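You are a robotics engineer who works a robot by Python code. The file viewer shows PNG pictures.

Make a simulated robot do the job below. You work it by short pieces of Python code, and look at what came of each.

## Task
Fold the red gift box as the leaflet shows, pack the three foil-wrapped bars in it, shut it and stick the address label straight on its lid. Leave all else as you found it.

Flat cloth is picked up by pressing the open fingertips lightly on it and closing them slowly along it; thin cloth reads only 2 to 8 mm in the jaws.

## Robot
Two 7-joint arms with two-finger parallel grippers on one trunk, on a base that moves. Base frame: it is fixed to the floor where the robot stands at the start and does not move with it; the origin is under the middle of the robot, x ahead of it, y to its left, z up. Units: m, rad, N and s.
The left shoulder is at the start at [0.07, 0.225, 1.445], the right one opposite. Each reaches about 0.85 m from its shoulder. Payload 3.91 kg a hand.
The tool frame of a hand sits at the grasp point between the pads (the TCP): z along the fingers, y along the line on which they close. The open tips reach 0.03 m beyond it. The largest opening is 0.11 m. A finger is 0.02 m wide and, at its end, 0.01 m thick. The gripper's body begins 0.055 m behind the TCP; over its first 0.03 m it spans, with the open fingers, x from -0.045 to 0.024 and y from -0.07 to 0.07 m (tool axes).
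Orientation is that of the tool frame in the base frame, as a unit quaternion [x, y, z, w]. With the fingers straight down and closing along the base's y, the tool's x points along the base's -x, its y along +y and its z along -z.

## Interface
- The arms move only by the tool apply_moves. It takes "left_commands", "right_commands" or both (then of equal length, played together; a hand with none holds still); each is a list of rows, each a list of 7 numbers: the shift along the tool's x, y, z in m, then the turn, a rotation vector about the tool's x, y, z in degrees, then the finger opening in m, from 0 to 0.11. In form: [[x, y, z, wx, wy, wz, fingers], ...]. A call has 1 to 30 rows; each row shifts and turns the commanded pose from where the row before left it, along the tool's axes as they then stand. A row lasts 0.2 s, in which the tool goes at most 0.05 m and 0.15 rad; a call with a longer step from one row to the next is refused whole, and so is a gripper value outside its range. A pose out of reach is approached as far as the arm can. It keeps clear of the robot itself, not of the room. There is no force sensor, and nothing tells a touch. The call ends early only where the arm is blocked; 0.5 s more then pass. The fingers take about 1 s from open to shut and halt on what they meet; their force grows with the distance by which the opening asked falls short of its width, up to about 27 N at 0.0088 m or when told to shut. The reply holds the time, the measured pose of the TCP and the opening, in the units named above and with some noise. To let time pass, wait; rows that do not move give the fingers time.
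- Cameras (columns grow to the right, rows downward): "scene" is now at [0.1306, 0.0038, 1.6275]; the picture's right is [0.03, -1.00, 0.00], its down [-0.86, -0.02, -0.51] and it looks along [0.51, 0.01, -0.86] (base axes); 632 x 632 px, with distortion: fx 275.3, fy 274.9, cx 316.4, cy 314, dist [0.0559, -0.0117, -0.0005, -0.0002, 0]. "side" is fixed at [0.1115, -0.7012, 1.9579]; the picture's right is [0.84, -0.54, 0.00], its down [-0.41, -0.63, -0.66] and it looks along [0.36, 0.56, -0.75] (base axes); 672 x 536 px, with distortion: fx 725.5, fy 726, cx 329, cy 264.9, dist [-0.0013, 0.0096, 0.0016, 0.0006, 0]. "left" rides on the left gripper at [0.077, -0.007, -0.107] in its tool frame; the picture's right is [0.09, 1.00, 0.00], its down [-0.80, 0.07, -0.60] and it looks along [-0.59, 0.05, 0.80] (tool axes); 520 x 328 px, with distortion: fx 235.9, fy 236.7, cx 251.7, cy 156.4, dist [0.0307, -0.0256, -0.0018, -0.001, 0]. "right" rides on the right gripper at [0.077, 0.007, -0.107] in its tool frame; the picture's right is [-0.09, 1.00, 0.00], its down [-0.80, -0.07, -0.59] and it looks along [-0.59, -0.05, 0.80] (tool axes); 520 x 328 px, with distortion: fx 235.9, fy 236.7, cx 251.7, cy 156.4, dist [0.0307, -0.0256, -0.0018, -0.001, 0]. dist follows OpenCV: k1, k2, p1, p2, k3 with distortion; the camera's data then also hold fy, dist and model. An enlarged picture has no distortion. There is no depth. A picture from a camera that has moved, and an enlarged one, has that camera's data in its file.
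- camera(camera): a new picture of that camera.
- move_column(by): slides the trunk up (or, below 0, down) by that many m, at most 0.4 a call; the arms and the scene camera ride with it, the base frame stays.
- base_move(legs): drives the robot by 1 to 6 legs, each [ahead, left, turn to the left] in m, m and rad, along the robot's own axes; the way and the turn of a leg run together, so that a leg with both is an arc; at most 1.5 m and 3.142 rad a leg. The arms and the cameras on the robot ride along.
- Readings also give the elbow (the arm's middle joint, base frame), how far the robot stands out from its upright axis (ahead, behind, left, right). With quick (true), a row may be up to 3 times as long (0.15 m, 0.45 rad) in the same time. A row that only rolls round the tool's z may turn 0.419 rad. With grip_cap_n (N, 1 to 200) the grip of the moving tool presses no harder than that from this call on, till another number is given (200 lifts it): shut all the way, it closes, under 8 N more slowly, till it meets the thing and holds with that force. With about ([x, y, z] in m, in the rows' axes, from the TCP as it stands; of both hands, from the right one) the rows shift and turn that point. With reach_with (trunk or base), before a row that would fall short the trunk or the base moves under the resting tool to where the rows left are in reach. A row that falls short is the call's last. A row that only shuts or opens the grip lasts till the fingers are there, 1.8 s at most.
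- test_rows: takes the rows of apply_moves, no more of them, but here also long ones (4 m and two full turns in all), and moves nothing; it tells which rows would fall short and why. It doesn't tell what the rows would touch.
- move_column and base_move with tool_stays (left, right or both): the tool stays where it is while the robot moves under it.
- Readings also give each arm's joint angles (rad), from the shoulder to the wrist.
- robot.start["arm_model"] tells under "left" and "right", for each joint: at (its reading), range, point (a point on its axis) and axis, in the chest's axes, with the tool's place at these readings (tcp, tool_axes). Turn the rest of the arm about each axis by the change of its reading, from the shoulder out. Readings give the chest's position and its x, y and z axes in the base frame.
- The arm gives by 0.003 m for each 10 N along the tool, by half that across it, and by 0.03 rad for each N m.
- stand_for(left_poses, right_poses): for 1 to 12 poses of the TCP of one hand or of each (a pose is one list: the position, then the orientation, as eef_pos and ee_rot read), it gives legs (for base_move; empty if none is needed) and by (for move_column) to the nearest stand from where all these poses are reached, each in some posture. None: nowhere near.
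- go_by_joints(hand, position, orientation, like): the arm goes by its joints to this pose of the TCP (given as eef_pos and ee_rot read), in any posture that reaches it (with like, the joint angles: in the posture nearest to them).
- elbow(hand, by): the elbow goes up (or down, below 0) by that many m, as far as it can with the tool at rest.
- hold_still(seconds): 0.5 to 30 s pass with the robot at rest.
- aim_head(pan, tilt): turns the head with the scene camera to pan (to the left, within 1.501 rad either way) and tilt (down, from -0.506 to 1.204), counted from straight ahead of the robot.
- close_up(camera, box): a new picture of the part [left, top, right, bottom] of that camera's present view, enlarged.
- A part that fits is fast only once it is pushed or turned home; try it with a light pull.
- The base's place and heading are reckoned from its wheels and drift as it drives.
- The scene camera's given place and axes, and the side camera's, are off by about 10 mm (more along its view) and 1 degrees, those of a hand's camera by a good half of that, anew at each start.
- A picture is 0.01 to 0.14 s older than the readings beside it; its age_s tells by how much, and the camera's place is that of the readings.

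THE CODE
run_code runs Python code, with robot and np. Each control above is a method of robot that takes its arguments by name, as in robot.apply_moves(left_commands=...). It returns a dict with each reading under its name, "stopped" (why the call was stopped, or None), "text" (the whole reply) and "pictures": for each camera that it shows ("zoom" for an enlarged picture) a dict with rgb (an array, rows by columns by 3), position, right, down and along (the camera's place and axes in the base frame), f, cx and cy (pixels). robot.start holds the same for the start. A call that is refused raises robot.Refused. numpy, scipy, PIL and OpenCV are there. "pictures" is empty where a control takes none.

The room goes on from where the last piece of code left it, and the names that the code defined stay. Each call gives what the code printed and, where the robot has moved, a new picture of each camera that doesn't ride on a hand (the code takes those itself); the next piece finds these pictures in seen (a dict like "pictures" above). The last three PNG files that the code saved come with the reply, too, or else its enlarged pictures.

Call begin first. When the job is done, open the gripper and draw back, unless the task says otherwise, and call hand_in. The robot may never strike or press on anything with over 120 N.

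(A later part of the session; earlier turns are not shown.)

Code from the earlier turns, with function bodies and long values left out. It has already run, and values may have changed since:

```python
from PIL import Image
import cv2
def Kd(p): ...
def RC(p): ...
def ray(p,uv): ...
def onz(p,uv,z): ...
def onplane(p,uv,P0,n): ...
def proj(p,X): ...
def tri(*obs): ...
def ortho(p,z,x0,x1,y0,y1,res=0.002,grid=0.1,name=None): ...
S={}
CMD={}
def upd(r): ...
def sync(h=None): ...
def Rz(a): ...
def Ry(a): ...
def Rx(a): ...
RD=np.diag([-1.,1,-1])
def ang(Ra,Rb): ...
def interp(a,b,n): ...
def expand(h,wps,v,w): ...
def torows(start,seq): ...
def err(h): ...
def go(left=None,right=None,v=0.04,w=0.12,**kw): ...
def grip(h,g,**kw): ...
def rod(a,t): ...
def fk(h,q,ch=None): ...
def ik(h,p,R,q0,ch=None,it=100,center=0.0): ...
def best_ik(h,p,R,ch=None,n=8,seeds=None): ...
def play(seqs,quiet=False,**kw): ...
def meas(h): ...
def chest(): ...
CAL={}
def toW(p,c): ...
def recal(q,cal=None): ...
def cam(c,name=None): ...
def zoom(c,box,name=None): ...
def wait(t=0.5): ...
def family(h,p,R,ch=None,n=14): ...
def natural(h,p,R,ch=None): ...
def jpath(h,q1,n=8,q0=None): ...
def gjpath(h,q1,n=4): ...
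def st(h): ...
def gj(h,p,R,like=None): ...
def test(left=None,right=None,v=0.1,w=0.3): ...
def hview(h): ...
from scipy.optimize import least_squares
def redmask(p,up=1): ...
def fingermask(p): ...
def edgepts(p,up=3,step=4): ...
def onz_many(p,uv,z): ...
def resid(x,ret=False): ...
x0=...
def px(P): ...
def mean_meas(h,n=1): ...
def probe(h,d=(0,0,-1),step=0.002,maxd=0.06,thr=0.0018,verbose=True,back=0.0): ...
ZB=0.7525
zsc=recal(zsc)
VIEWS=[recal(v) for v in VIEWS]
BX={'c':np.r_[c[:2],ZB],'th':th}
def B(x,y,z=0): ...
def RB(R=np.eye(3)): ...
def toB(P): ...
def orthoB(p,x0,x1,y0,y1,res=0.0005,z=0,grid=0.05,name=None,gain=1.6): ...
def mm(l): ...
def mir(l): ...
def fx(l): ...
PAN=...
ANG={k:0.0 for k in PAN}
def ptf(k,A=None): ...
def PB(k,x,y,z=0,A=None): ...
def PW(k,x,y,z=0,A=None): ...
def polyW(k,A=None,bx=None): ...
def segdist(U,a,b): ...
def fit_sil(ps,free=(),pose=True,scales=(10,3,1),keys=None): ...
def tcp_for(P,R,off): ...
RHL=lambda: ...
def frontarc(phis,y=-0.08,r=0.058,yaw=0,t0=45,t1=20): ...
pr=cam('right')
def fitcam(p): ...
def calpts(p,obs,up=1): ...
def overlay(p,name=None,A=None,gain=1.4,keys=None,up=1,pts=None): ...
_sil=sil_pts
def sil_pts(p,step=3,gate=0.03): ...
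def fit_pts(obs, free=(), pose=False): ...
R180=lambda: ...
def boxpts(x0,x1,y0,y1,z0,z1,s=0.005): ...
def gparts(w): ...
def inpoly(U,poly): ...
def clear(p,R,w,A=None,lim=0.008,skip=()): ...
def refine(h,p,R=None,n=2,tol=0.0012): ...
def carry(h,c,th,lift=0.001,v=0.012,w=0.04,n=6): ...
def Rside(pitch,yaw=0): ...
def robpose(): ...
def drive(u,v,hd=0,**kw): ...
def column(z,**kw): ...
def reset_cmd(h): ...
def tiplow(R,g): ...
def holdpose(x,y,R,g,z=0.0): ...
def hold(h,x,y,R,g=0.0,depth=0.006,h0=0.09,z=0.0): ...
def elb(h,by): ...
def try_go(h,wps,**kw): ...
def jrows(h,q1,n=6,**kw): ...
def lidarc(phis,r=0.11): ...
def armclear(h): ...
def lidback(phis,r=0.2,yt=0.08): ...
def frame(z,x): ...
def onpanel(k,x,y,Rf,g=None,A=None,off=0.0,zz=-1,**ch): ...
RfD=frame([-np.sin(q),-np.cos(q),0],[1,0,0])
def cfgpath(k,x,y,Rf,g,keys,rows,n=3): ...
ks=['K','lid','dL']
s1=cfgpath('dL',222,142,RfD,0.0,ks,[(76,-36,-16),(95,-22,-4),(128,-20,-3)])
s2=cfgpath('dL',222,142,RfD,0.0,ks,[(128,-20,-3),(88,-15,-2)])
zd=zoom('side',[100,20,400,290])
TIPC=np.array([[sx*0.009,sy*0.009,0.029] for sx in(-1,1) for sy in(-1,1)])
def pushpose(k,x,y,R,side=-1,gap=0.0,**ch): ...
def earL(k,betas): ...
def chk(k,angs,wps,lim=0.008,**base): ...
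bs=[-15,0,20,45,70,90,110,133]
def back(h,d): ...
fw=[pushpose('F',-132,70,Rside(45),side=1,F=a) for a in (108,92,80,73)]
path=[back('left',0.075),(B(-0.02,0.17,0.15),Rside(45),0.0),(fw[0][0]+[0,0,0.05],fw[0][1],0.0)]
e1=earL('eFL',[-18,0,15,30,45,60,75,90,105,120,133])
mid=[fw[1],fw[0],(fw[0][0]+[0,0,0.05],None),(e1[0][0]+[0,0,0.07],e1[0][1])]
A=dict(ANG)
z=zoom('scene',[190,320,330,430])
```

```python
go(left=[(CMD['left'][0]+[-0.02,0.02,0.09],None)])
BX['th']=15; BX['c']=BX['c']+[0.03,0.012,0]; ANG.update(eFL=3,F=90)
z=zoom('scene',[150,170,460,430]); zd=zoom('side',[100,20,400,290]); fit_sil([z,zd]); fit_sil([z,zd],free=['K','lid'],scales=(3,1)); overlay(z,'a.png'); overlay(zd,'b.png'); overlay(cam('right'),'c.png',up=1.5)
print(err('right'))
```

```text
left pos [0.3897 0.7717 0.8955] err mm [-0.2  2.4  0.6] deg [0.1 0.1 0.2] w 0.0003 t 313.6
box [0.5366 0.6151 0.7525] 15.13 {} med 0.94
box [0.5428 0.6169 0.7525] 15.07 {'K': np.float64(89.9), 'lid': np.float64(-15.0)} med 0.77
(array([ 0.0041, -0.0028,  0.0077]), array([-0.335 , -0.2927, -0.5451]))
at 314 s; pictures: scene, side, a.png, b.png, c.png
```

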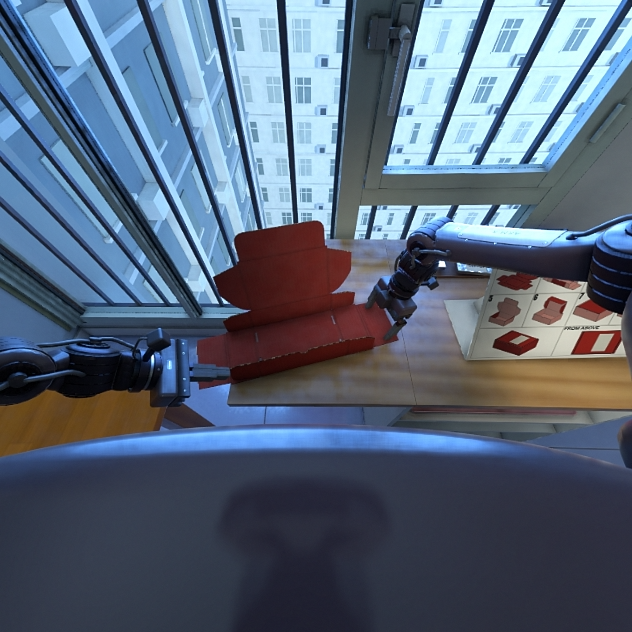

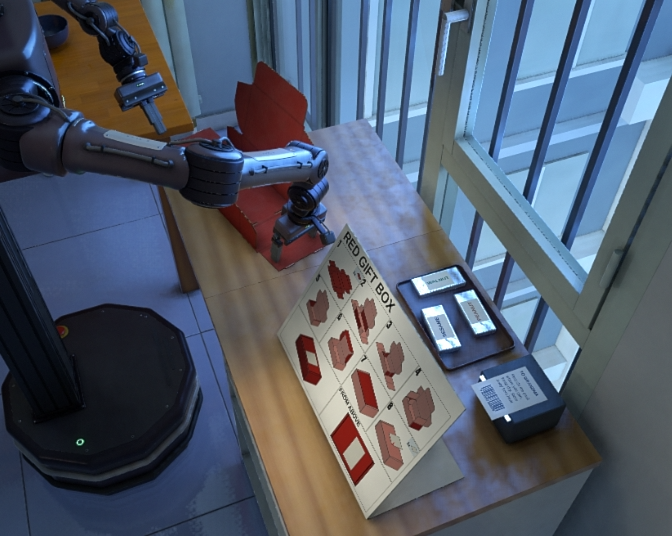

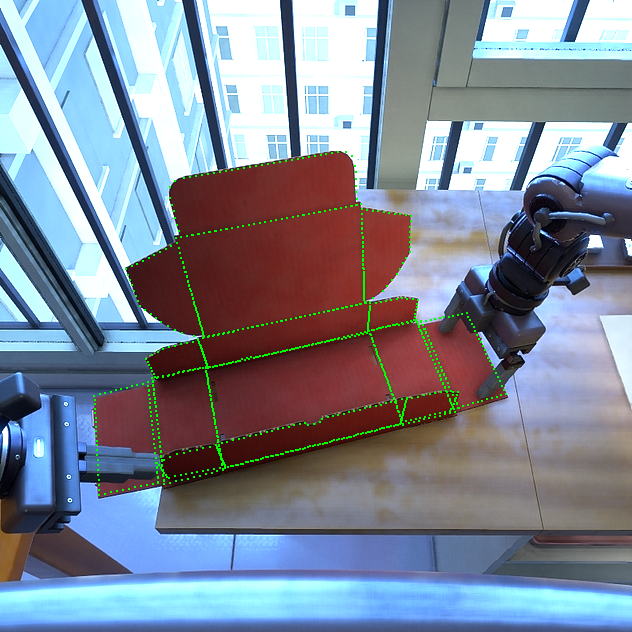

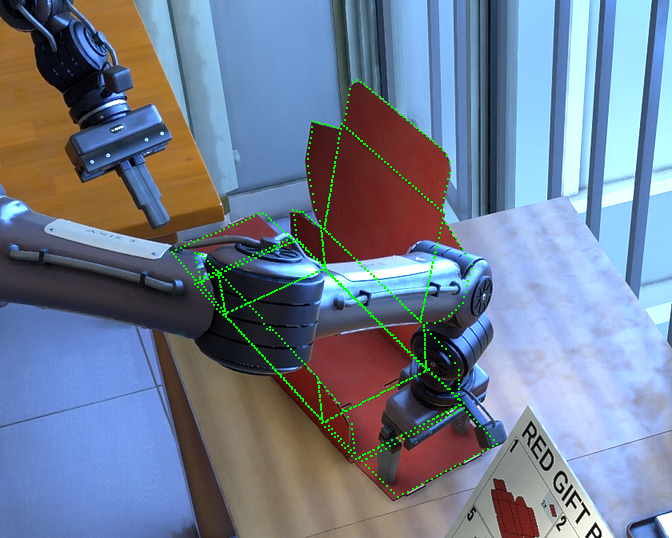

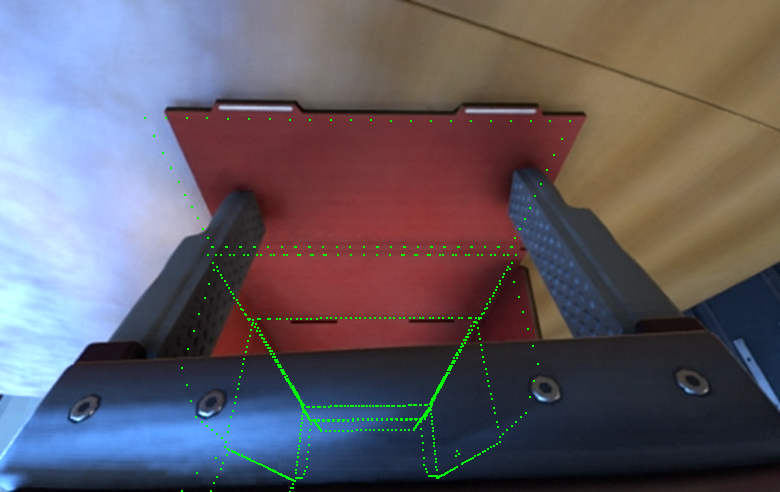

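```python
def sil_pts(p,step=3,gate=0.02):
    c=_sil(p,1); r,im=redmask(p,1); gx=cv2.Sobel(im[...,1],cv2.CV_32F,1,0)/8; gy=cv2.Sobel(im[...,1],cv2.CV_32F,0,1)/8
    g=cv2.dilate(np.hypot(gx,gy),np.ones((3,3),np.uint8)); c=c[g[np.round(c[:,1]).astype(int),np.round(c[:,0]).astype(int)]>9][::step]
    a=[];b=[]
    for k in PAN:
        u=proj(p,polyW(k)); a.append(u); b.append(np.roll(u,1,0))
    d=segdist(c,np.vstack(a),np.vstack(b)); return c[d<gate*p['f']/np.linalg.norm(BX['c']-p['position'])]
BX['c'][:2]=[0.5366,0.6151]; ANG.update(K=84,lid=-10)
fit_sil([z,zd],free=['K','lid'],scales=(2,1))
im=overlay(z,up=1.5)
for u in sil_pts(z): cv2.circle(im,(int(u[0]*1.5),int(u[1]*1.5)),1,(255,255,0),-1)
Image.fromarray(im[150:800,100:850]).save('a.png')
pr_=np.radians(55); RfE=frame([-np.sin(pr_),-np.cos(pr_),0],[1,0,0])
bs=[0,20,45,70,90,110,133]; wps=[onpanel('eKL',121,155,RfE,0.002,eKL=b) for b in bs]; chk('eKL',bs,wps,lim=0.012)
pre=onpanel('eKL',121,155,RfE,0.03,off=0.07); print(clear(*pre,lim=0.012),clear(*onpanel('eKL',121,155,RfE,0.03),lim=0.012))
test(left=[(pre[0]+RB()@[-0.03,0.03,0],pre[1],0.03),pre]+wps)
```

```text
box [0.543  0.617  0.7525] 15.02 {'K': np.float64(90.0), 'lid': np.float64(-15.1)} med 0.71
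0 {'cam:dL': 4}
20 {}
45 {}
70 {}
90 {}
110 {'f+:K': 11}
133 {'f+:K': 4, 'f-:K': 12, 'body:lid': 6}
{} {'cam:dL': 4}
every row is in reach
at 314 s; pictures: scene, side, a.png
```

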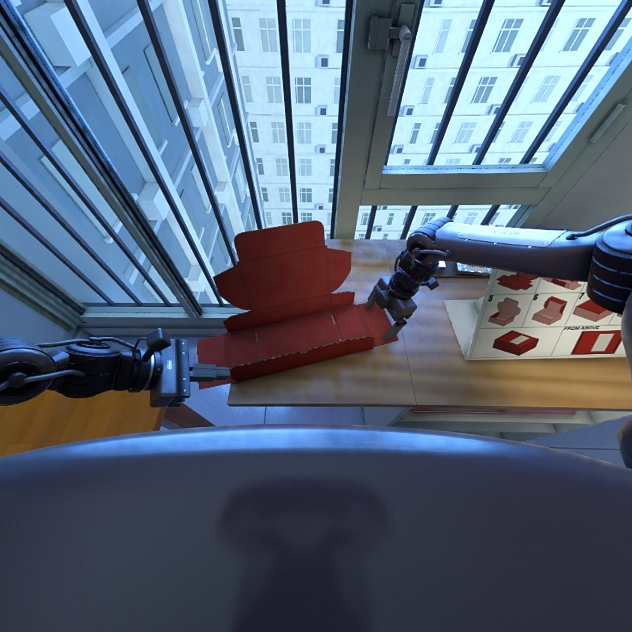

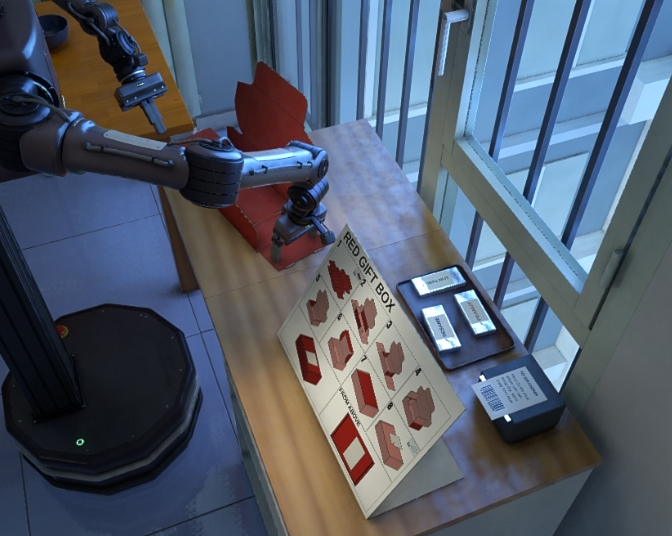

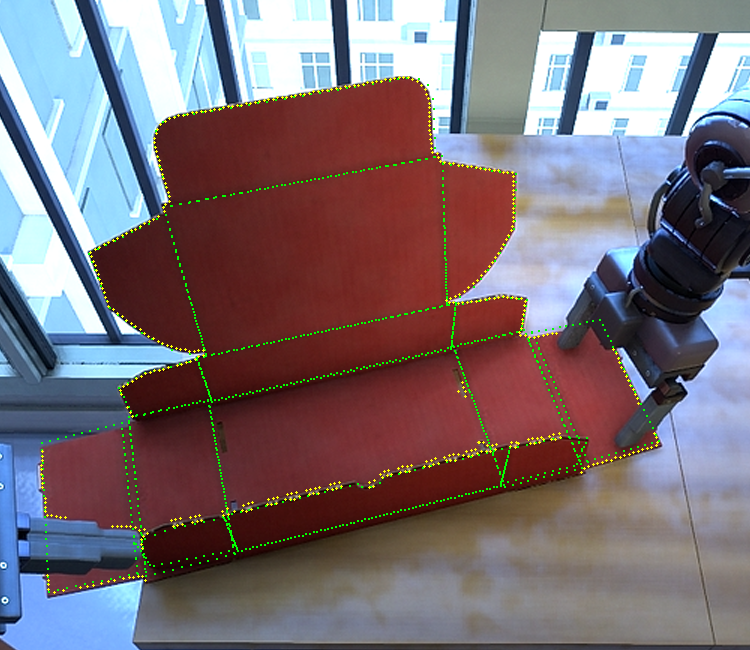

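```python
BX['c'][:2]=[0.5366,0.6151]; ANG.update(K=84,lid=-10,F=95)
fit_sil([z,zd],free=['K','lid','F','eFL'],scales=(2,1))
Image.fromarray(overlay(z,up=1.5)[150:800,100:850]).save('a.png'); overlay(cam('left'),'b.png',up=1.5)
```

```text
box [0.5383 0.6158 0.7525] 14.97 {'K': np.float64(85.8), 'lid': np.float64(-10.8), 'F': np.float64(94.6), 'eFL': np.float64(5.7)} med 0.68
at 314 s; pictures: a.png, b.png
```

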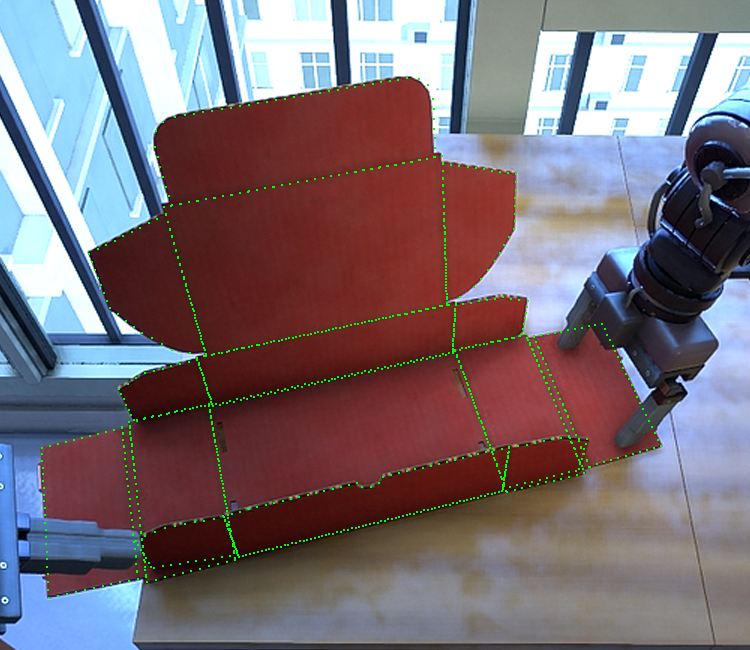

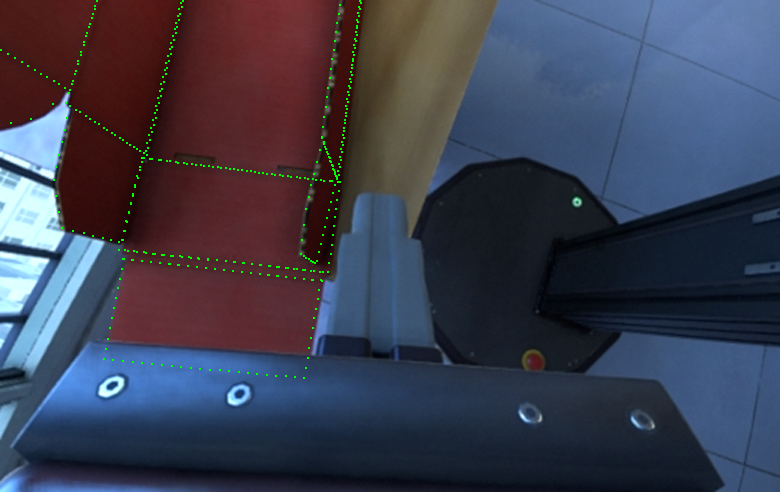

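```python
BX['c'][:2]=[0.537,0.6155]; ANG.update(K=85,lid=-10)
pr_=np.radians(52); RfE=frame([-np.sin(pr_),-np.cos(pr_),0],[1,0,0])
ex,ey=120,158
pre=onpanel('eKL',ex,ey,RfE,0.03,off=0.07); gp=onpanel('eKL',ex,ey,RfE,0.03)
go(left=[(pre[0]+RB()@[-0.03,0.03,0],pre[1],0.03),pre]); go(left=[gp],v=0.02); refine('left',gp[0]); pl=cam('left')
grip('left',0.0)
go(left=[onpanel('eKL',ex,ey,RfE,0.0,eKL=b) for b in np.linspace(0,130,14)[1:]],v=0.01,w=0.09); wait(1)
A=dict(ANG); A.update(eKL=130); overlay(zoom('scene',[150,200,460,430]),'a.png',A=A); pl2=cam('left')
go(left=[onpanel('eKL',ex,ey,RfE,0.0,eKL=b) for b in (118,104,92)],v=0.01,w=0.09); grip('left',0.035); wait(0.5)
ANG['eKL']=90; pl3=cam('left')
Image.fromarray(np.vstack([overlay(pl,A={**ANG,'eKL':0}),overlay(pl2,A=A),overlay(pl3)])).save('b.png')
```

```text
left pos [0.5643 0.8332 0.8527] err mm [-0.8  2.   0.4] deg [-0.4  0.3 -0.2] w 0.03 t 315.5
left pos [0.5718 0.7892 0.7973] err mm [ 0.2  0.9 -0. ] deg [-0.3  0.2 -0.2] w 0.03 t 316.7
left refined [ 0.2  0.9 -0. ]
left pos [0.5707 0.7888 0.7976] err mm [-0.8  0.5  0.3] deg [ 0.2  0.2 -0.2] w 0.0023 t 317.4
left pos [0.5561 0.7063 0.8016] err mm [-1.3 -1.7  1.3] deg [-0.1  0.  -0.2] w 0.0023 t 323.0
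left pos [0.5392 0.7311 0.8018] err mm [-1.1 -0.6  0.6] deg [ 0. -0.  0.] w 0.0023 t 326.2
left pos [0.5402 0.7324 0.8017] err mm [-0.1  0.7  0.5] deg [-0.  -0.   0.1] w 0.0352 t 327.2
at 328 s; pictures: scene, side, a.png, b.png
```

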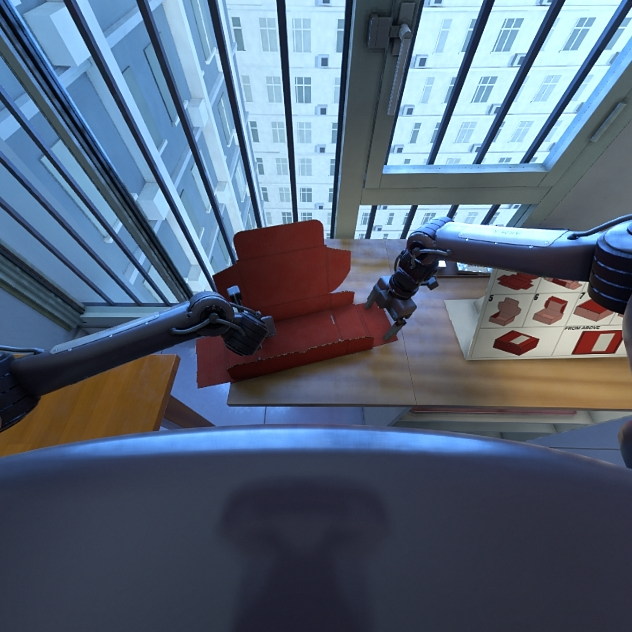

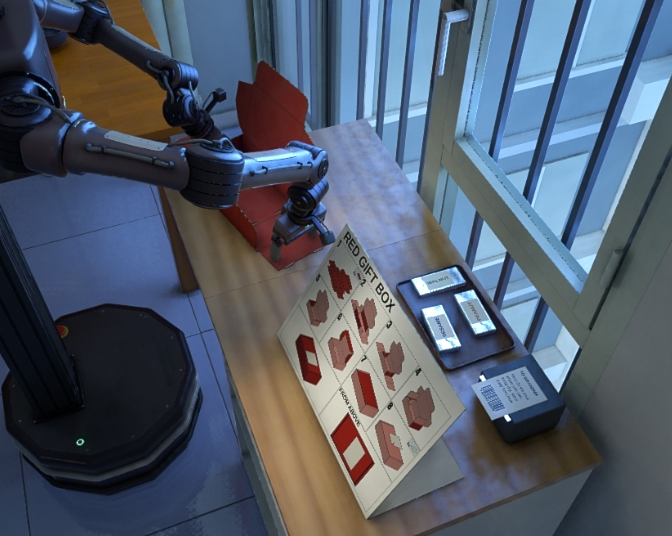

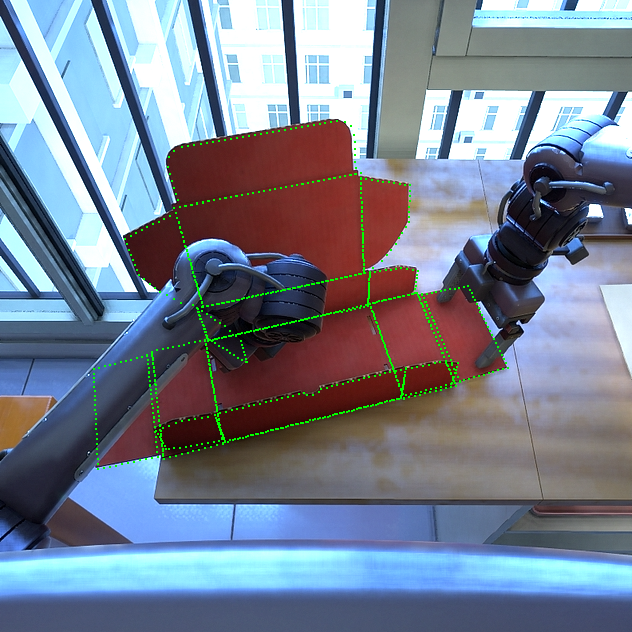

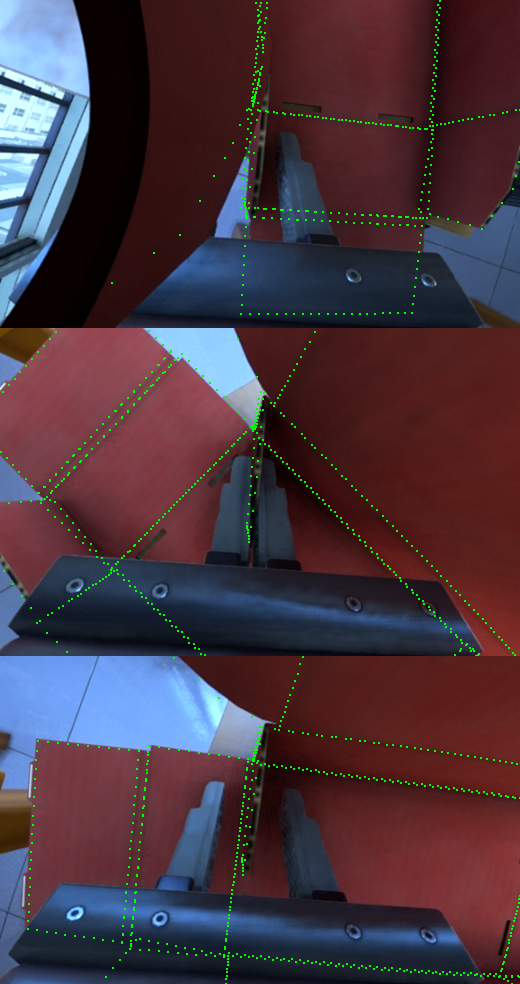

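```python
go(left=[back('left',0.07)])
def toolproj(p,pts,cal=None):
    q=recal(p,cal) if cal is not None else p; return proj(q,np.array(pts)@p['tool'][1].T+p['tool'][0])
for nm,p_ in (('L',VIEWS[1]),('R',VIEWS[8])):
    pts=[[0.01,-0.055,0.03],[-0.01,-0.055,0.03],[0.01,0.055,0.03],[-0.01,0.055,0.03],[0.01,0,0.03]]
    print(nm,np.round(toolproj(p_,pts,np.zeros(6)),1).tolist(),np.round(toolproj(p_,pts),1).tolist())
ims=[]
for p_ in (VIEWS[1],VIEWS[8]):
    im=cv2.resize(np.clip(p_['rgb'][100:180,120:400]*2.2,0,255).astype(np.uint8),None,fx=4,fy=4,interpolation=cv2.INTER_CUBIC)
    pts=[[sx*0.01,sy*0.055,zz] for sx in (-1,1) for sy in (-1,1) for zz in (0.03,0.0)]
    for u in toolproj(p_,pts): cv2.drawMarker(im,(int((u[0]-119.5)*4),int((u[1]-99.5)*4)),(0,255,0),cv2.MARKER_CROSS,9)
    for u in toolproj(p_,pts,np.zeros(6)): cv2.drawMarker(im,(int((u[0]-119.5)*4),int((u[1]-99.5)*4)),(255,255,0),cv2.MARKER_CROSS,9)
    ims.append(im)
Image.fromarray(np.vstack(ims)).save('a.png')
```

```text
left pos [0.5036 0.7205 0.8619] err mm [-0.3  0.1  2. ] deg [-0.3  0.3 -0. ] w 0.0352 t 328.8
L [[164.7, 107.1], [168.6, 134.7], [337.5, 121.3], [328.7, 146.9], [253.0, 114.6]] [[160.4, 117.3], [164.6, 144.7], [338.8, 134.3], [329.2, 159.4], [251.4, 126.2]]
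R [[165.0, 116.5], [173.9, 142.5], [337.8, 102.4], [333.9, 130.4], [249.9, 109.8]] [[159.1, 123.2], [169.4, 150.6], [348.7, 108.0], [343.6, 138.0], [251.7, 116.0]]
at 329 s; pictures: scene, side, a.png
```

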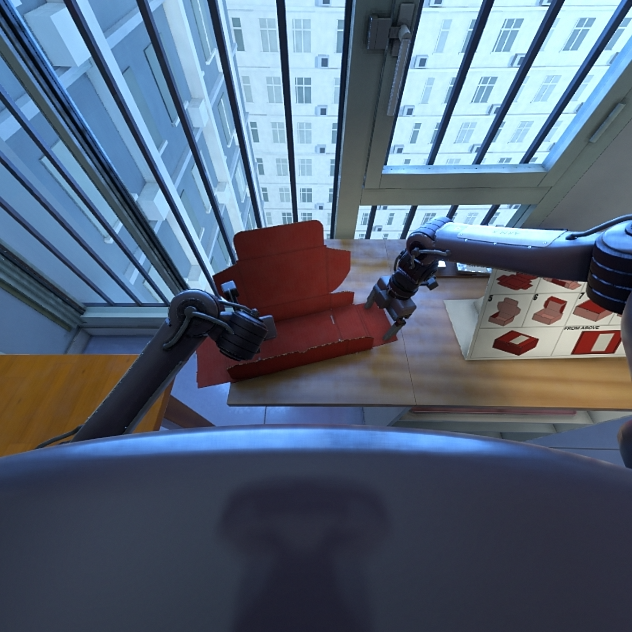

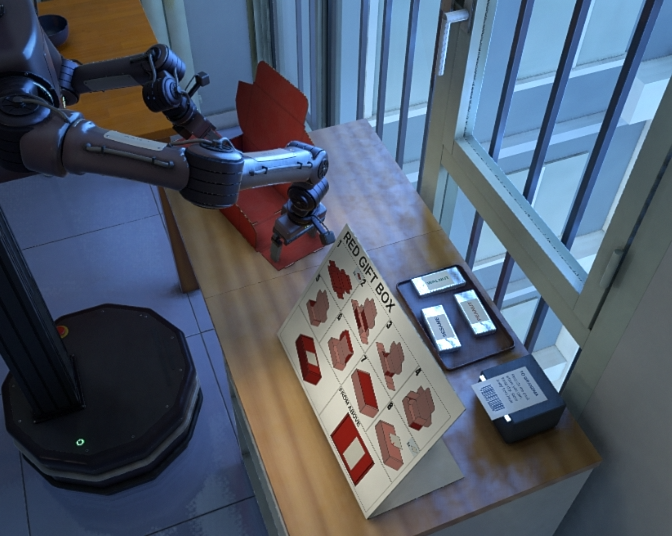

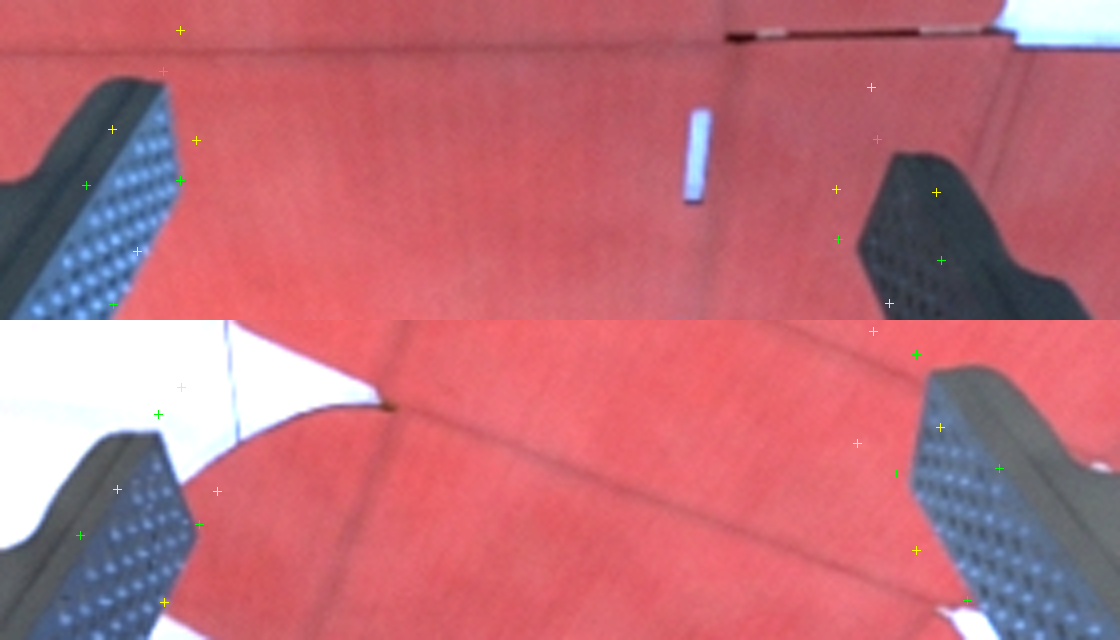

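```python
TIPOBS=[(VIEWS[1],[(161.2,120.7),(164.5,147),(343,138),(334,161)]),(VIEWS[8],[(159.5,127.5),(169,153.5),(352,113),(347.5,141.5)])]
def resid2(x):
    r=resid(np.r_[x[:18],ZB,x[18]]); out=[r]
    for (p_,U),cal in zip(TIPOBS,(x[0:6],x[6:12])):
        g=0.0551+x[19]; w=0.01+x[20]; zt=0.03+x[21]
        out.append(3*(toolproj(p_,[[w,-g,zt],[-w,-g,zt],[w,g,zt],[-w,g,zt]],cal)-np.array(U)).ravel())
    out.append(x[19:22]/np.array([0.0003,0.0005,0.0005])); return np.concatenate(out)
s=least_squares(resid2,np.r_[x0[:18],x0[19],0,0,0],loss='soft_l1',f_scale=0.7,x_scale=0.005,max_nfev=40)
print(np.round(s.x,4),np.median(np.abs(s.fun)),np.round(s.fun[-19:-3]/3,1))
OLD=dict(CAL); CAL.update(left=s.x[0:6].copy(),right=s.x[6:12].copy(),scene=s.x[12:18].copy())
print('shift of scene point',onz(recal(zsc),(300,380),ZB)-onz(zsc,(300,380),ZB))
z=zoom('scene',[150,170,460,430]); fit_sil([z],free=['K','lid','F'],scales=(2,1))
Image.fromarray(np.vstack([overlay(recal(pl3)),overlay(cam('left'))])).resize((780,984)).save('b.png')
```

```text
[ 0.0002 -0.0097  0.0046 -0.0118 -0.0026 -0.0168 -0.0013 -0.0085  0.0131 -0.013  -0.006  -0.0017  0.0032  0.0137 -0.0039  0.0065  0.0119 -0.0047 -0.0008
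  0.0001 -0.0006 -0.0032] 0.1776532704517784 [-0.2  0.   0.4 -0.3 -0.6 -0.1 -1.   0.6 -0.4  0.2 -0.1  0.1  0.5 -0.3 -0.3 -0.6]
shift of scene point [-0.0002 -0.0007  0.    ]
box [0.5395 0.6172 0.7525] 14.54 {'K': np.float64(85.2), 'lid': np.float64(-9.7), 'F': np.float64(93.6)} med 0.64
at 329 s; pictures: b.png
```

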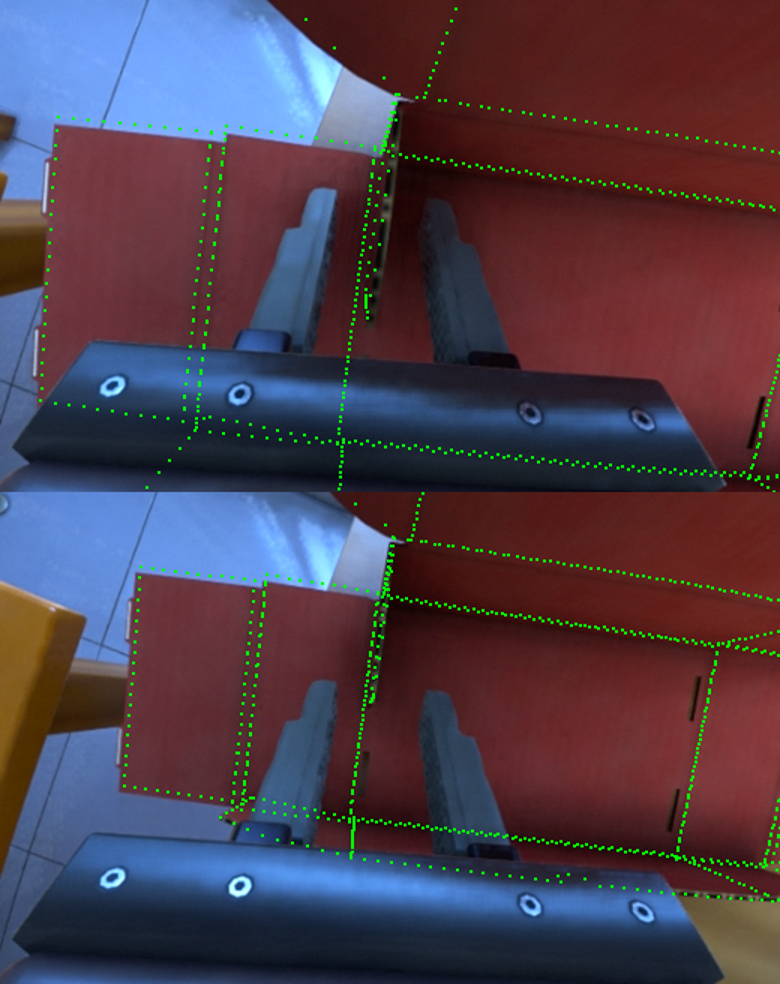

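```python
def robotmask(p):
    H,Wd=p['rgb'].shape[:2]; m=np.zeros((H,Wd),np.uint8)
    if 'tool' in p:
        G=gparts(p['width'])
        for k in ('f+','f-','body'):
            P=G[k]; P=P[P[:,2]>-0.085] ; Pw=P@p['tool'][1].T+p['tool'][0]; Pc=(Pw-p['position'])@RC(p); ok=(Pc[:,2]>0.015)&(np.hypot(Pc[:,0],Pc[:,1])<1.6*Pc[:,2])
            cv2.fillConvexPoly(m,cv2.convexHull(proj(p,Pw[ok]).astype(np.int32)),1)
        if 'dist' in p: m[235:]=1
        m=cv2.dilate(m,np.ones((11,11),np.uint8))
    return m>0
_sp=sil_pts
def sil_pts(p,step=3,gate=0.02):
    c=_sp(p,1,gate); m=robotmask(p); return c[~m[np.round(c[:,1]).astype(int),np.round(c[:,0]).astype(int)]][::step]
pl=cam('left'); BX['c'][:2]=[0.537,0.6165]; fit_sil([pl,pl,z,cam('right')],free=['K','lid','F'],scales=(2,1))
RfF=frame([1,0,0],[0,1,0]); fxp,fyp=-123,155
bs=[0,20,45,70,90,110,130]; chk('eFL',bs,[onpanel('eFL',fxp,fyp,RfF,0.002,eFL=b,F=88) for b in bs],lim=0.012,F=88)
pre=onpanel('eFL',fxp,fyp,RfF,0.03,off=0.075); gp=onpanel('eFL',fxp,fyp,RfF,0.03)
sq=cfgpath('eFL',fxp,fyp,RfF,0.0,['F','eFL'],[(ANG['F'],ANG['eFL']),(72,8)],3); sq2=cfgpath('eFL',fxp,fyp,RfF,0.0,['F','eFL'],[(72,8),(87,25),(87,130)],6)
test(left=[(B(-0.06,0.14,0.135),RB(Rz(-135)@RD),0.03),pre,gp]+sq+sq2)
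```

```text
box [0.5354 0.6165 0.7525] 14.96 {'K': np.float64(83.6), 'lid': np.float64(-9.1), 'F': np.float64(97.1)} med 1.19
0 {}
20 {}
45 {}
70 {}
90 {}
110 {}
130 {}
left hand would fall short: row 5, 6, 7 (row 5: joint 6 at its end (1 is at the shoulder); short by 0.006 m and 0.244 rad; another posture of the arm reaches the last pose; with reach_with the robot looks for a place from which the rows are in reach)
at 329 s; pictures: scene, side
```

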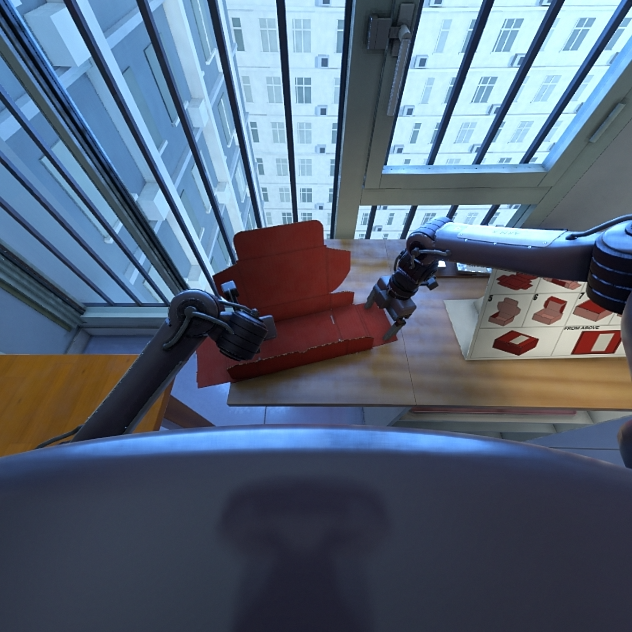

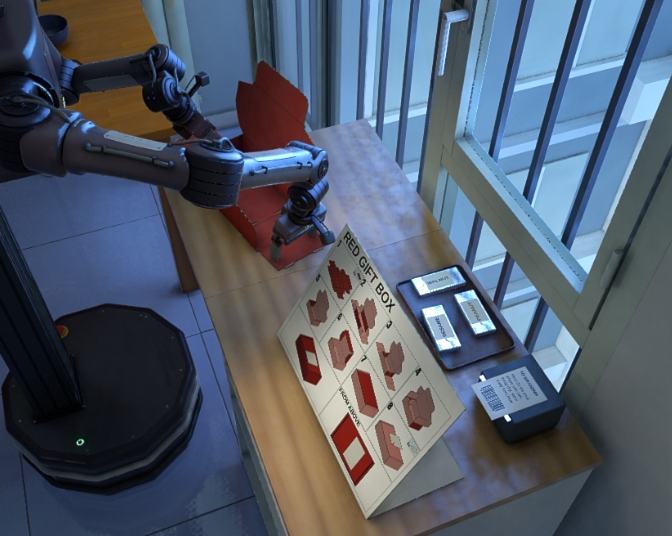

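```python
st('left'); elb('left',0.15)
column(1.29,tool_stays='both'); print(err('left'),err('right')); st('left'); st('right')
test(left=[(B(-0.06,0.14,0.135),RB(Rz(-135)@RD),0.03),pre,gp]+sq+sq2)
```

```text
left [ 0.16  0.39 -0.48  2.01 -1.48 -1.57 -0.82] elbow [0.2027 0.9103 0.9647] chest z 1.2379
None
left [ 0.17  0.67 -0.93  2.12  0.36 -1.5  -2.17] elbow [0.1941 0.9792 1.0024] chest z 1.2398
[-0.4  0.2  1.9] [-0.2  0.3 -0. ]
column None 1.286
(array([-0.0007, -0.0009,  0.0013]), array([-0.2236,  0.2855,  0.1046])) (array([0.0041, 0.0007, 0.0072]), array([ 0.1332, -0.1392, -0.6237]))
left [ 0.17  0.67 -1.    2.    0.38 -1.38 -2.13] elbow [0.1919 0.9766 1.0485] chest z 1.286
right [ 1.32  0.49 -2.05  1.08 -0.86  0.32  0.3 ] elbow [0.4021 0.2273 1.2111] chest z 1.286
every row is in reach
at 333 s; pictures: scene, side
```

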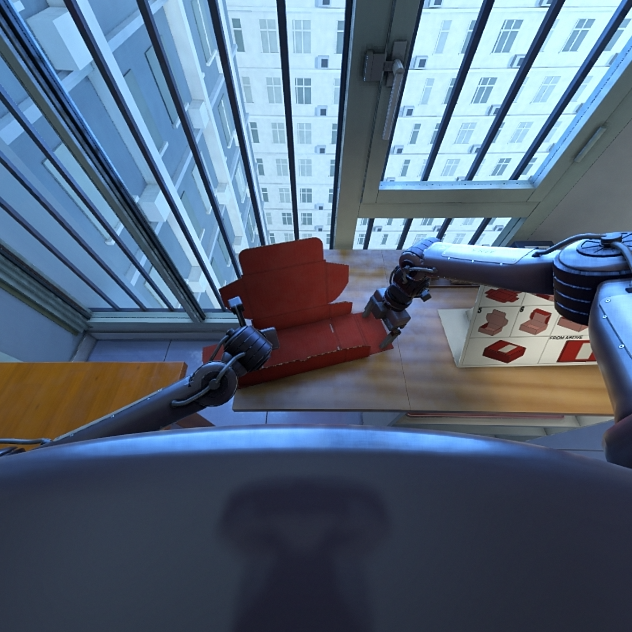

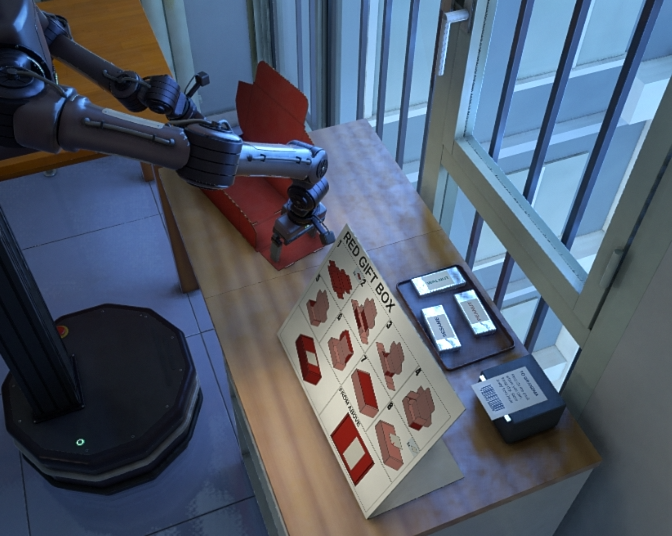

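```python
go(right=[(CMD['right'][0]+[0,0,0.02],None)])
if abs(err('right')[0][2])>0.004: sync('right'); print('resynced')
hold('right',0.0,-0.225,RB(Rx(15)@Rz(90)@RD),0.10,depth=0.007,h0=0.012)
go(left=[(B(-0.06,0.14,0.135),RB(Rz(-135)@RD),0.03),pre]); go(left=[gp],v=0.02); refine('left',gp[0]); pl=cam('left'); A0=dict(ANG)
grip('left',0.0); go(left=sq,v=0.008,w=0.06); wait(0.7); go(left=sq2,v=0.01,w=0.09); wait(1); pl2=cam('left')
go(left=[onpanel('eFL',fxp,fyp,RfF,0.0,eFL=b,F=87) for b in (118,104,91)],v=0.01,w=0.09); grip('left',0.035); wait(0.5)
ANG.update(F=87,eFL=90); go(left=[back('left',0.075)]); pl3=cam('left')
Image.fromarray(np.vstack([overlay(pl,A=A0),overlay(pl2,A={**ANG,'eFL':130}),overlay(pl3)])).save('b.png')
overlay(zoom('scene',[170,220,430,430]),'a.png')
```

```text
right pos [0.5902 0.392  0.7952] err mm [-0.9  0.6 -1.6] deg [ 0.2  0.1 -0.1] w 0.0998 t 334.5
right pos [0.5949 0.3927 0.7837] err mm [0.6 0.  6.9] deg [0.  0.1 0.3] w 0.1 t 337.3
left pos [0.441  0.7501 0.8755] err mm [-1.8 -1.8  1.5] deg [-0.1  0.4  0.2] w 0.0305 t 340.4
left pos [0.4322 0.7477 0.8009] err mm [-1.6 -1.9  1.3] deg [-0.1  0.4  0. ] w 0.0305 t 341.6
left refined [-1.6  1.   0.5]
left pos [0.4337 0.7492 0.7988] err mm [-1.8 -0.9  0.6] deg [-0.   0.1  0. ] w 0.0022 t 343.5
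left pos [0.4126 0.7429 0.8014] err mm [-2.1 -1.3  1.5] deg [0.2 0.3 0.4] w 0.0021 t 345.6
left pos [0.4687 0.6869 0.8037] err mm [-1.6 -1.2  1.6] deg [-0.1  0.   0.1] w 0.0021 t 352.7
left pos [0.4709 0.715  0.8042] err mm [-2.  -1.   1.6] deg [0.1 0.2 0.1] w 0.0021 t 355.8
left pos [0.4709 0.7152 0.8041] err mm [-2.1 -0.8  1.5] deg [0.1 0.3 0.1] w 0.0351 t 356.5
left pos [0.4686 0.7149 0.879 ] err mm [-0.6 -0.1  1.5] deg [0.1 0.2 0.3] w 0.0351 t 358.5
at 359 s; pictures: scene, side, b.png, a.png
```

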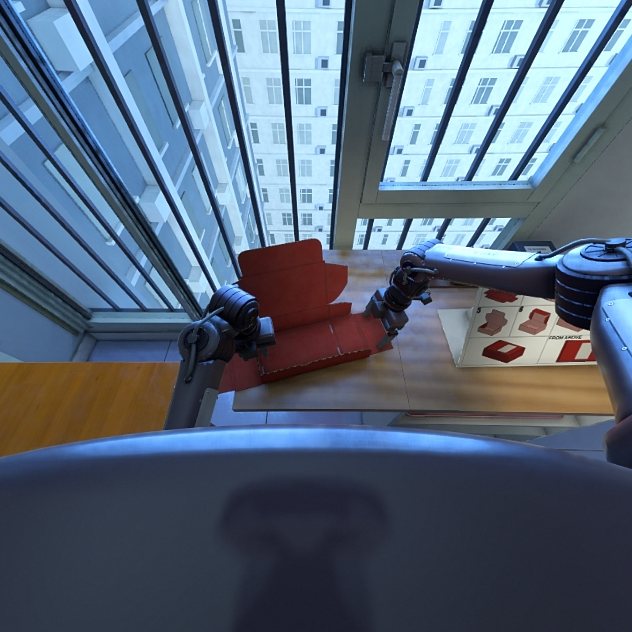

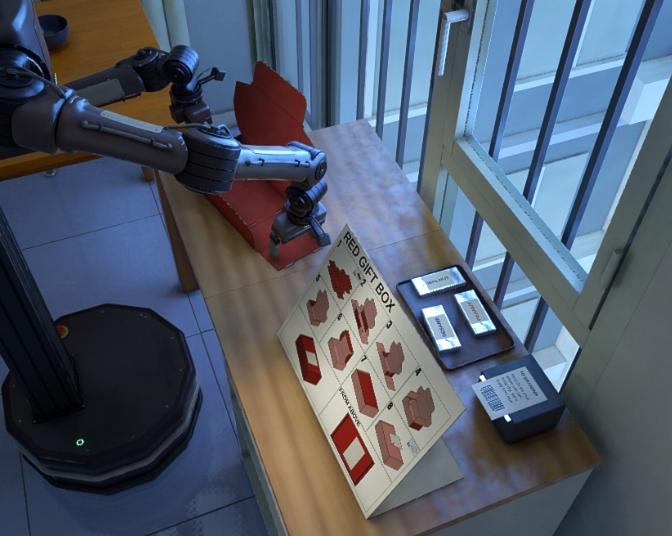

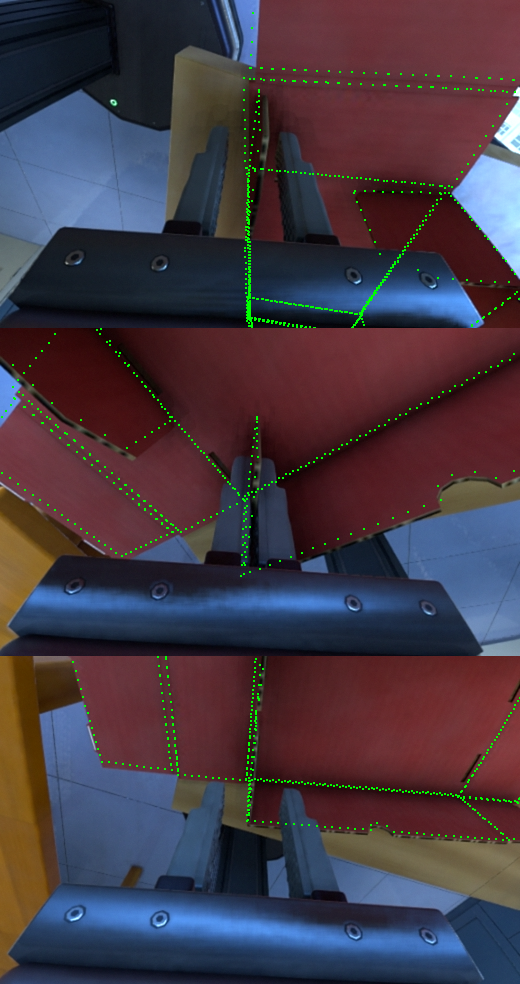

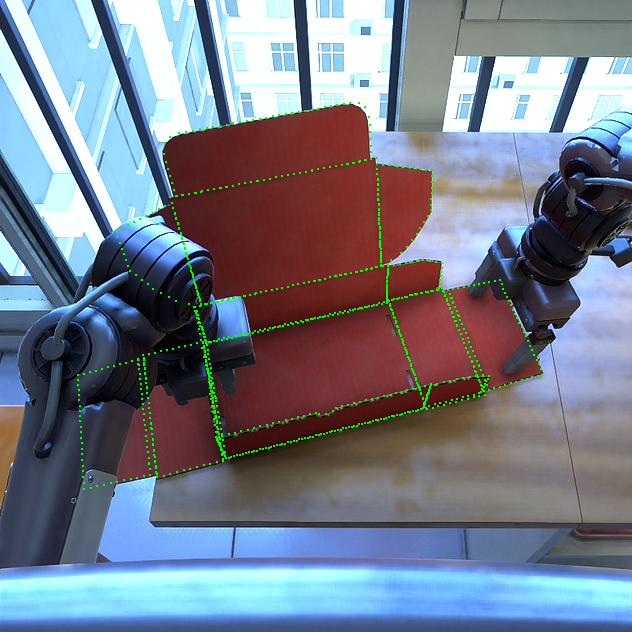

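```python
ANG.update(F=85.5,eFL=92)
RhL=RB(Rx(-15)@Rz(-90)@RD); ph=holdpose(-0.012,0.142,RhL,0.07); print(clear(ph,RhL,0.07,lim=0.012))
go(left=[(ph+[0,0,0.10],RhL,0.07)]); hold('left',-0.012,0.142,RhL,0.07,depth=0.006,h0=0.10); st('left')
go(right=[(CMD['right'][0]+[0,0,0.10],None,0.03)])
z=zoom('scene',[170,220,430,430]); pr=cam('right'); pl=cam('left'); fit_sil([pl,pr,z],free=['K','lid','F'],scales=(2,1))
RfFR=frame([1,0,0],[0,-1,0])
pre=onpanel('eFR',fxp,-fyp,RfFR,0.03,off=0.075); gp=onpanel('eFR',fxp,-fyp,RfFR,0.03)
sq2=cfgpath('eFR',fxp,-fyp,RfFR,0.0,['F','eFR'],[(ANG['F'],0),(87,25),(87,129)],6)
test(right=[pre,gp]+sq2)
Image.fromarray(np.vstack([overlay(pl),overlay(pr)])).save('b.png')
```

```text
{'f+:oL': 0, 'f+:table': 2, 'f-:oL': 0, 'f-:table': 2}
left pos [0.4825 0.7554 0.8856] err mm [-2.6 -2.6  1.8] deg [0.  0.1 0.3] w 0.0701 t 361.8
STOPPED None
time_s: 363.9
left_eef_pos: [0.6295, 0.6406, 0.8166]
left_ee_rot: [0.681, 0.721, -0.091, 0.093]
left_gripper_width: 0.0701
left_joint angles: [-0.044, -0.162, -0.063, 1.728, 1.091, -1.667, -2.344]
left_elbow: [0.2993, 0.708, 0.9935]
left hand out of reach, approached as far as the arm can: row 4 (row 4: the arm would meet the robot's body; short by 0.02 m and 0.0 rad)
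right_eef_pos: [0.6636, 0.261, 0.7846]
right_ee_rot: [0.723, -0.678, -0.097, -0.091]
right_gripper_width: 0.1
right_joint angles: [1.292, 0.513, -2.002, 1.089, -0.859, 0.276, 0.384]
right_elbow: [0.4345, 0.1347, 1.2064]
left joints allow a turn about the tool's z of: [0.0, -1.571]
trunk travel left (down, up): [-0.784, 0.156]
robot x, y, heading: [0.1872, 0.5506, -0.208]
stands out: [0.595, 0.265, 0.306, 0.434]
chest position: [0.1901, 0.5514, 1.2875]
chest axes: [[0.9785, -0.2061, -0.0012], [0.2061, 0.9785, -0.0001], [0.0012, -0.0001, 1.0]]
head pan, tilt: [0.0, 0.998]
left err [-0.0015 -0.0013  0.0228] [-0.0159  0.2659  0.1888]
Traceback (most recent call last):
  File "code69", line 4, in <module>
    go(left=[(ph+[0,0,0.10],RhL,0.07)]); hold('left',-0.012,0.142,RhL,0.07,depth=0.006,h0=0.10); st('left')
                                         ~~~~^^^^^^^^^^^^^^^^^^^^^^^^^^^^^^^^^^^^^^^^^^^^^^^^^^
  File "code42", line 8, in hold
    go(**{h:[(p+[0,0,h0],R,g),(p+[0,0,0.01],R,g)]},quiet=True,v=0.03)
    ~~^^^^^^^^^^^^^^^^^^^^^^^^^^^^^^^^^^^^^^^^^^^^^^^^^^^^^^^^^^^^^^^
  File "code7", line 58, in go
    return play(seqs,**kw)
  File "code10", line 15, in play
    raise RuntimeError('stopped')
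RuntimeError: stopped
at 364 s; pictures: scene, side
```

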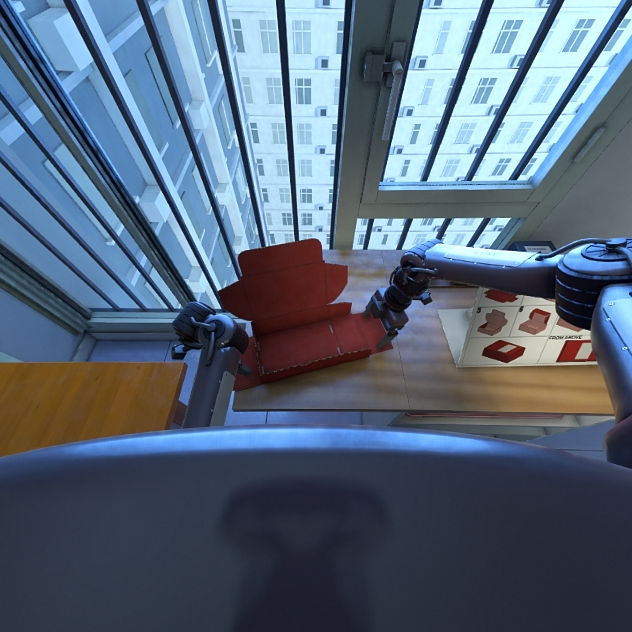

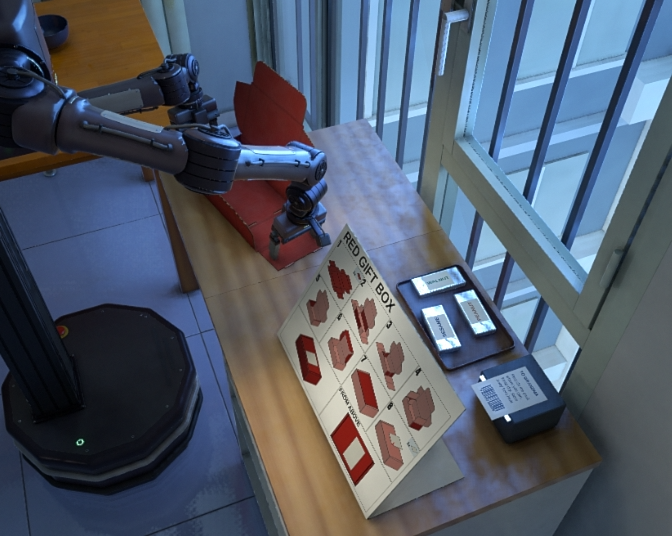

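```python
q=np.array(S['left_joint angles']); q1=np.array([-0.05,0.45,-0.45,2.0,0.9,-1.45,-2.2]); jpath('left',q1,6)
for t in np.linspace(0,1,7):
    p_,R_,_,_=fk('left',q+(q1-q)*t); print(clear(p_,R_,0.07,lim=0.015))
```

```text
[0.48 0.76 0.82] [ 0.07 -0.25 -0.97] [0.15 0.75 0.99]
[0.49 0.78 0.83] [ 0.12 -0.13 -0.98] [0.14 0.78 0.99]
[0.51 0.81 0.85] [ 0.18 -0.02 -0.98] [0.14 0.81 0.99]
[0.52 0.82 0.86] [ 0.24  0.07 -0.97] [0.14 0.84 0.99]
[0.52 0.84 0.88] [ 0.31  0.16 -0.94] [0.14 0.87 0.99]
[0.53 0.85 0.89] [ 0.37  0.22 -0.9 ] [0.14 0.9  1.  ]
[0.53 0.85 0.91] [ 0.43  0.27 -0.86] [0.14 0.93 1.01]
{}
{}
{}
{}
{}
{}
{}
at 364 s; pictures: none, as the robot has not moved
```

```python
if jrows('left',q1,6,v=0.03,w=0.1):
    elb('left',0.2)
    reset_cmd('left')
    test(left=[(ph+[-0.01,0.04,0.10],RhL,0.07),(ph+[0,0,0.03],RhL,0.07),(ph,RhL,0.07)])
```

```text
True
left [-0.02  0.42 -0.48  1.98  1.06 -1.44 -2.35] elbow [0.1507 0.9206 1.0111] chest z 1.2875
None
left [-0.12  0.49 -0.33  2.04  0.34 -1.45 -1.71] elbow [0.1271 0.9398 1.0201] chest z 1.2875
[ 1.7  0.7 -2.7] [ 0.  -0.2 -0.1]
left [0.5376 0.8509 0.9047] err [ 0.4 -0.8  0. ] [-0.08  0.08 -0.01]
every row is in reach
at 370 s; pictures: scene, side
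```

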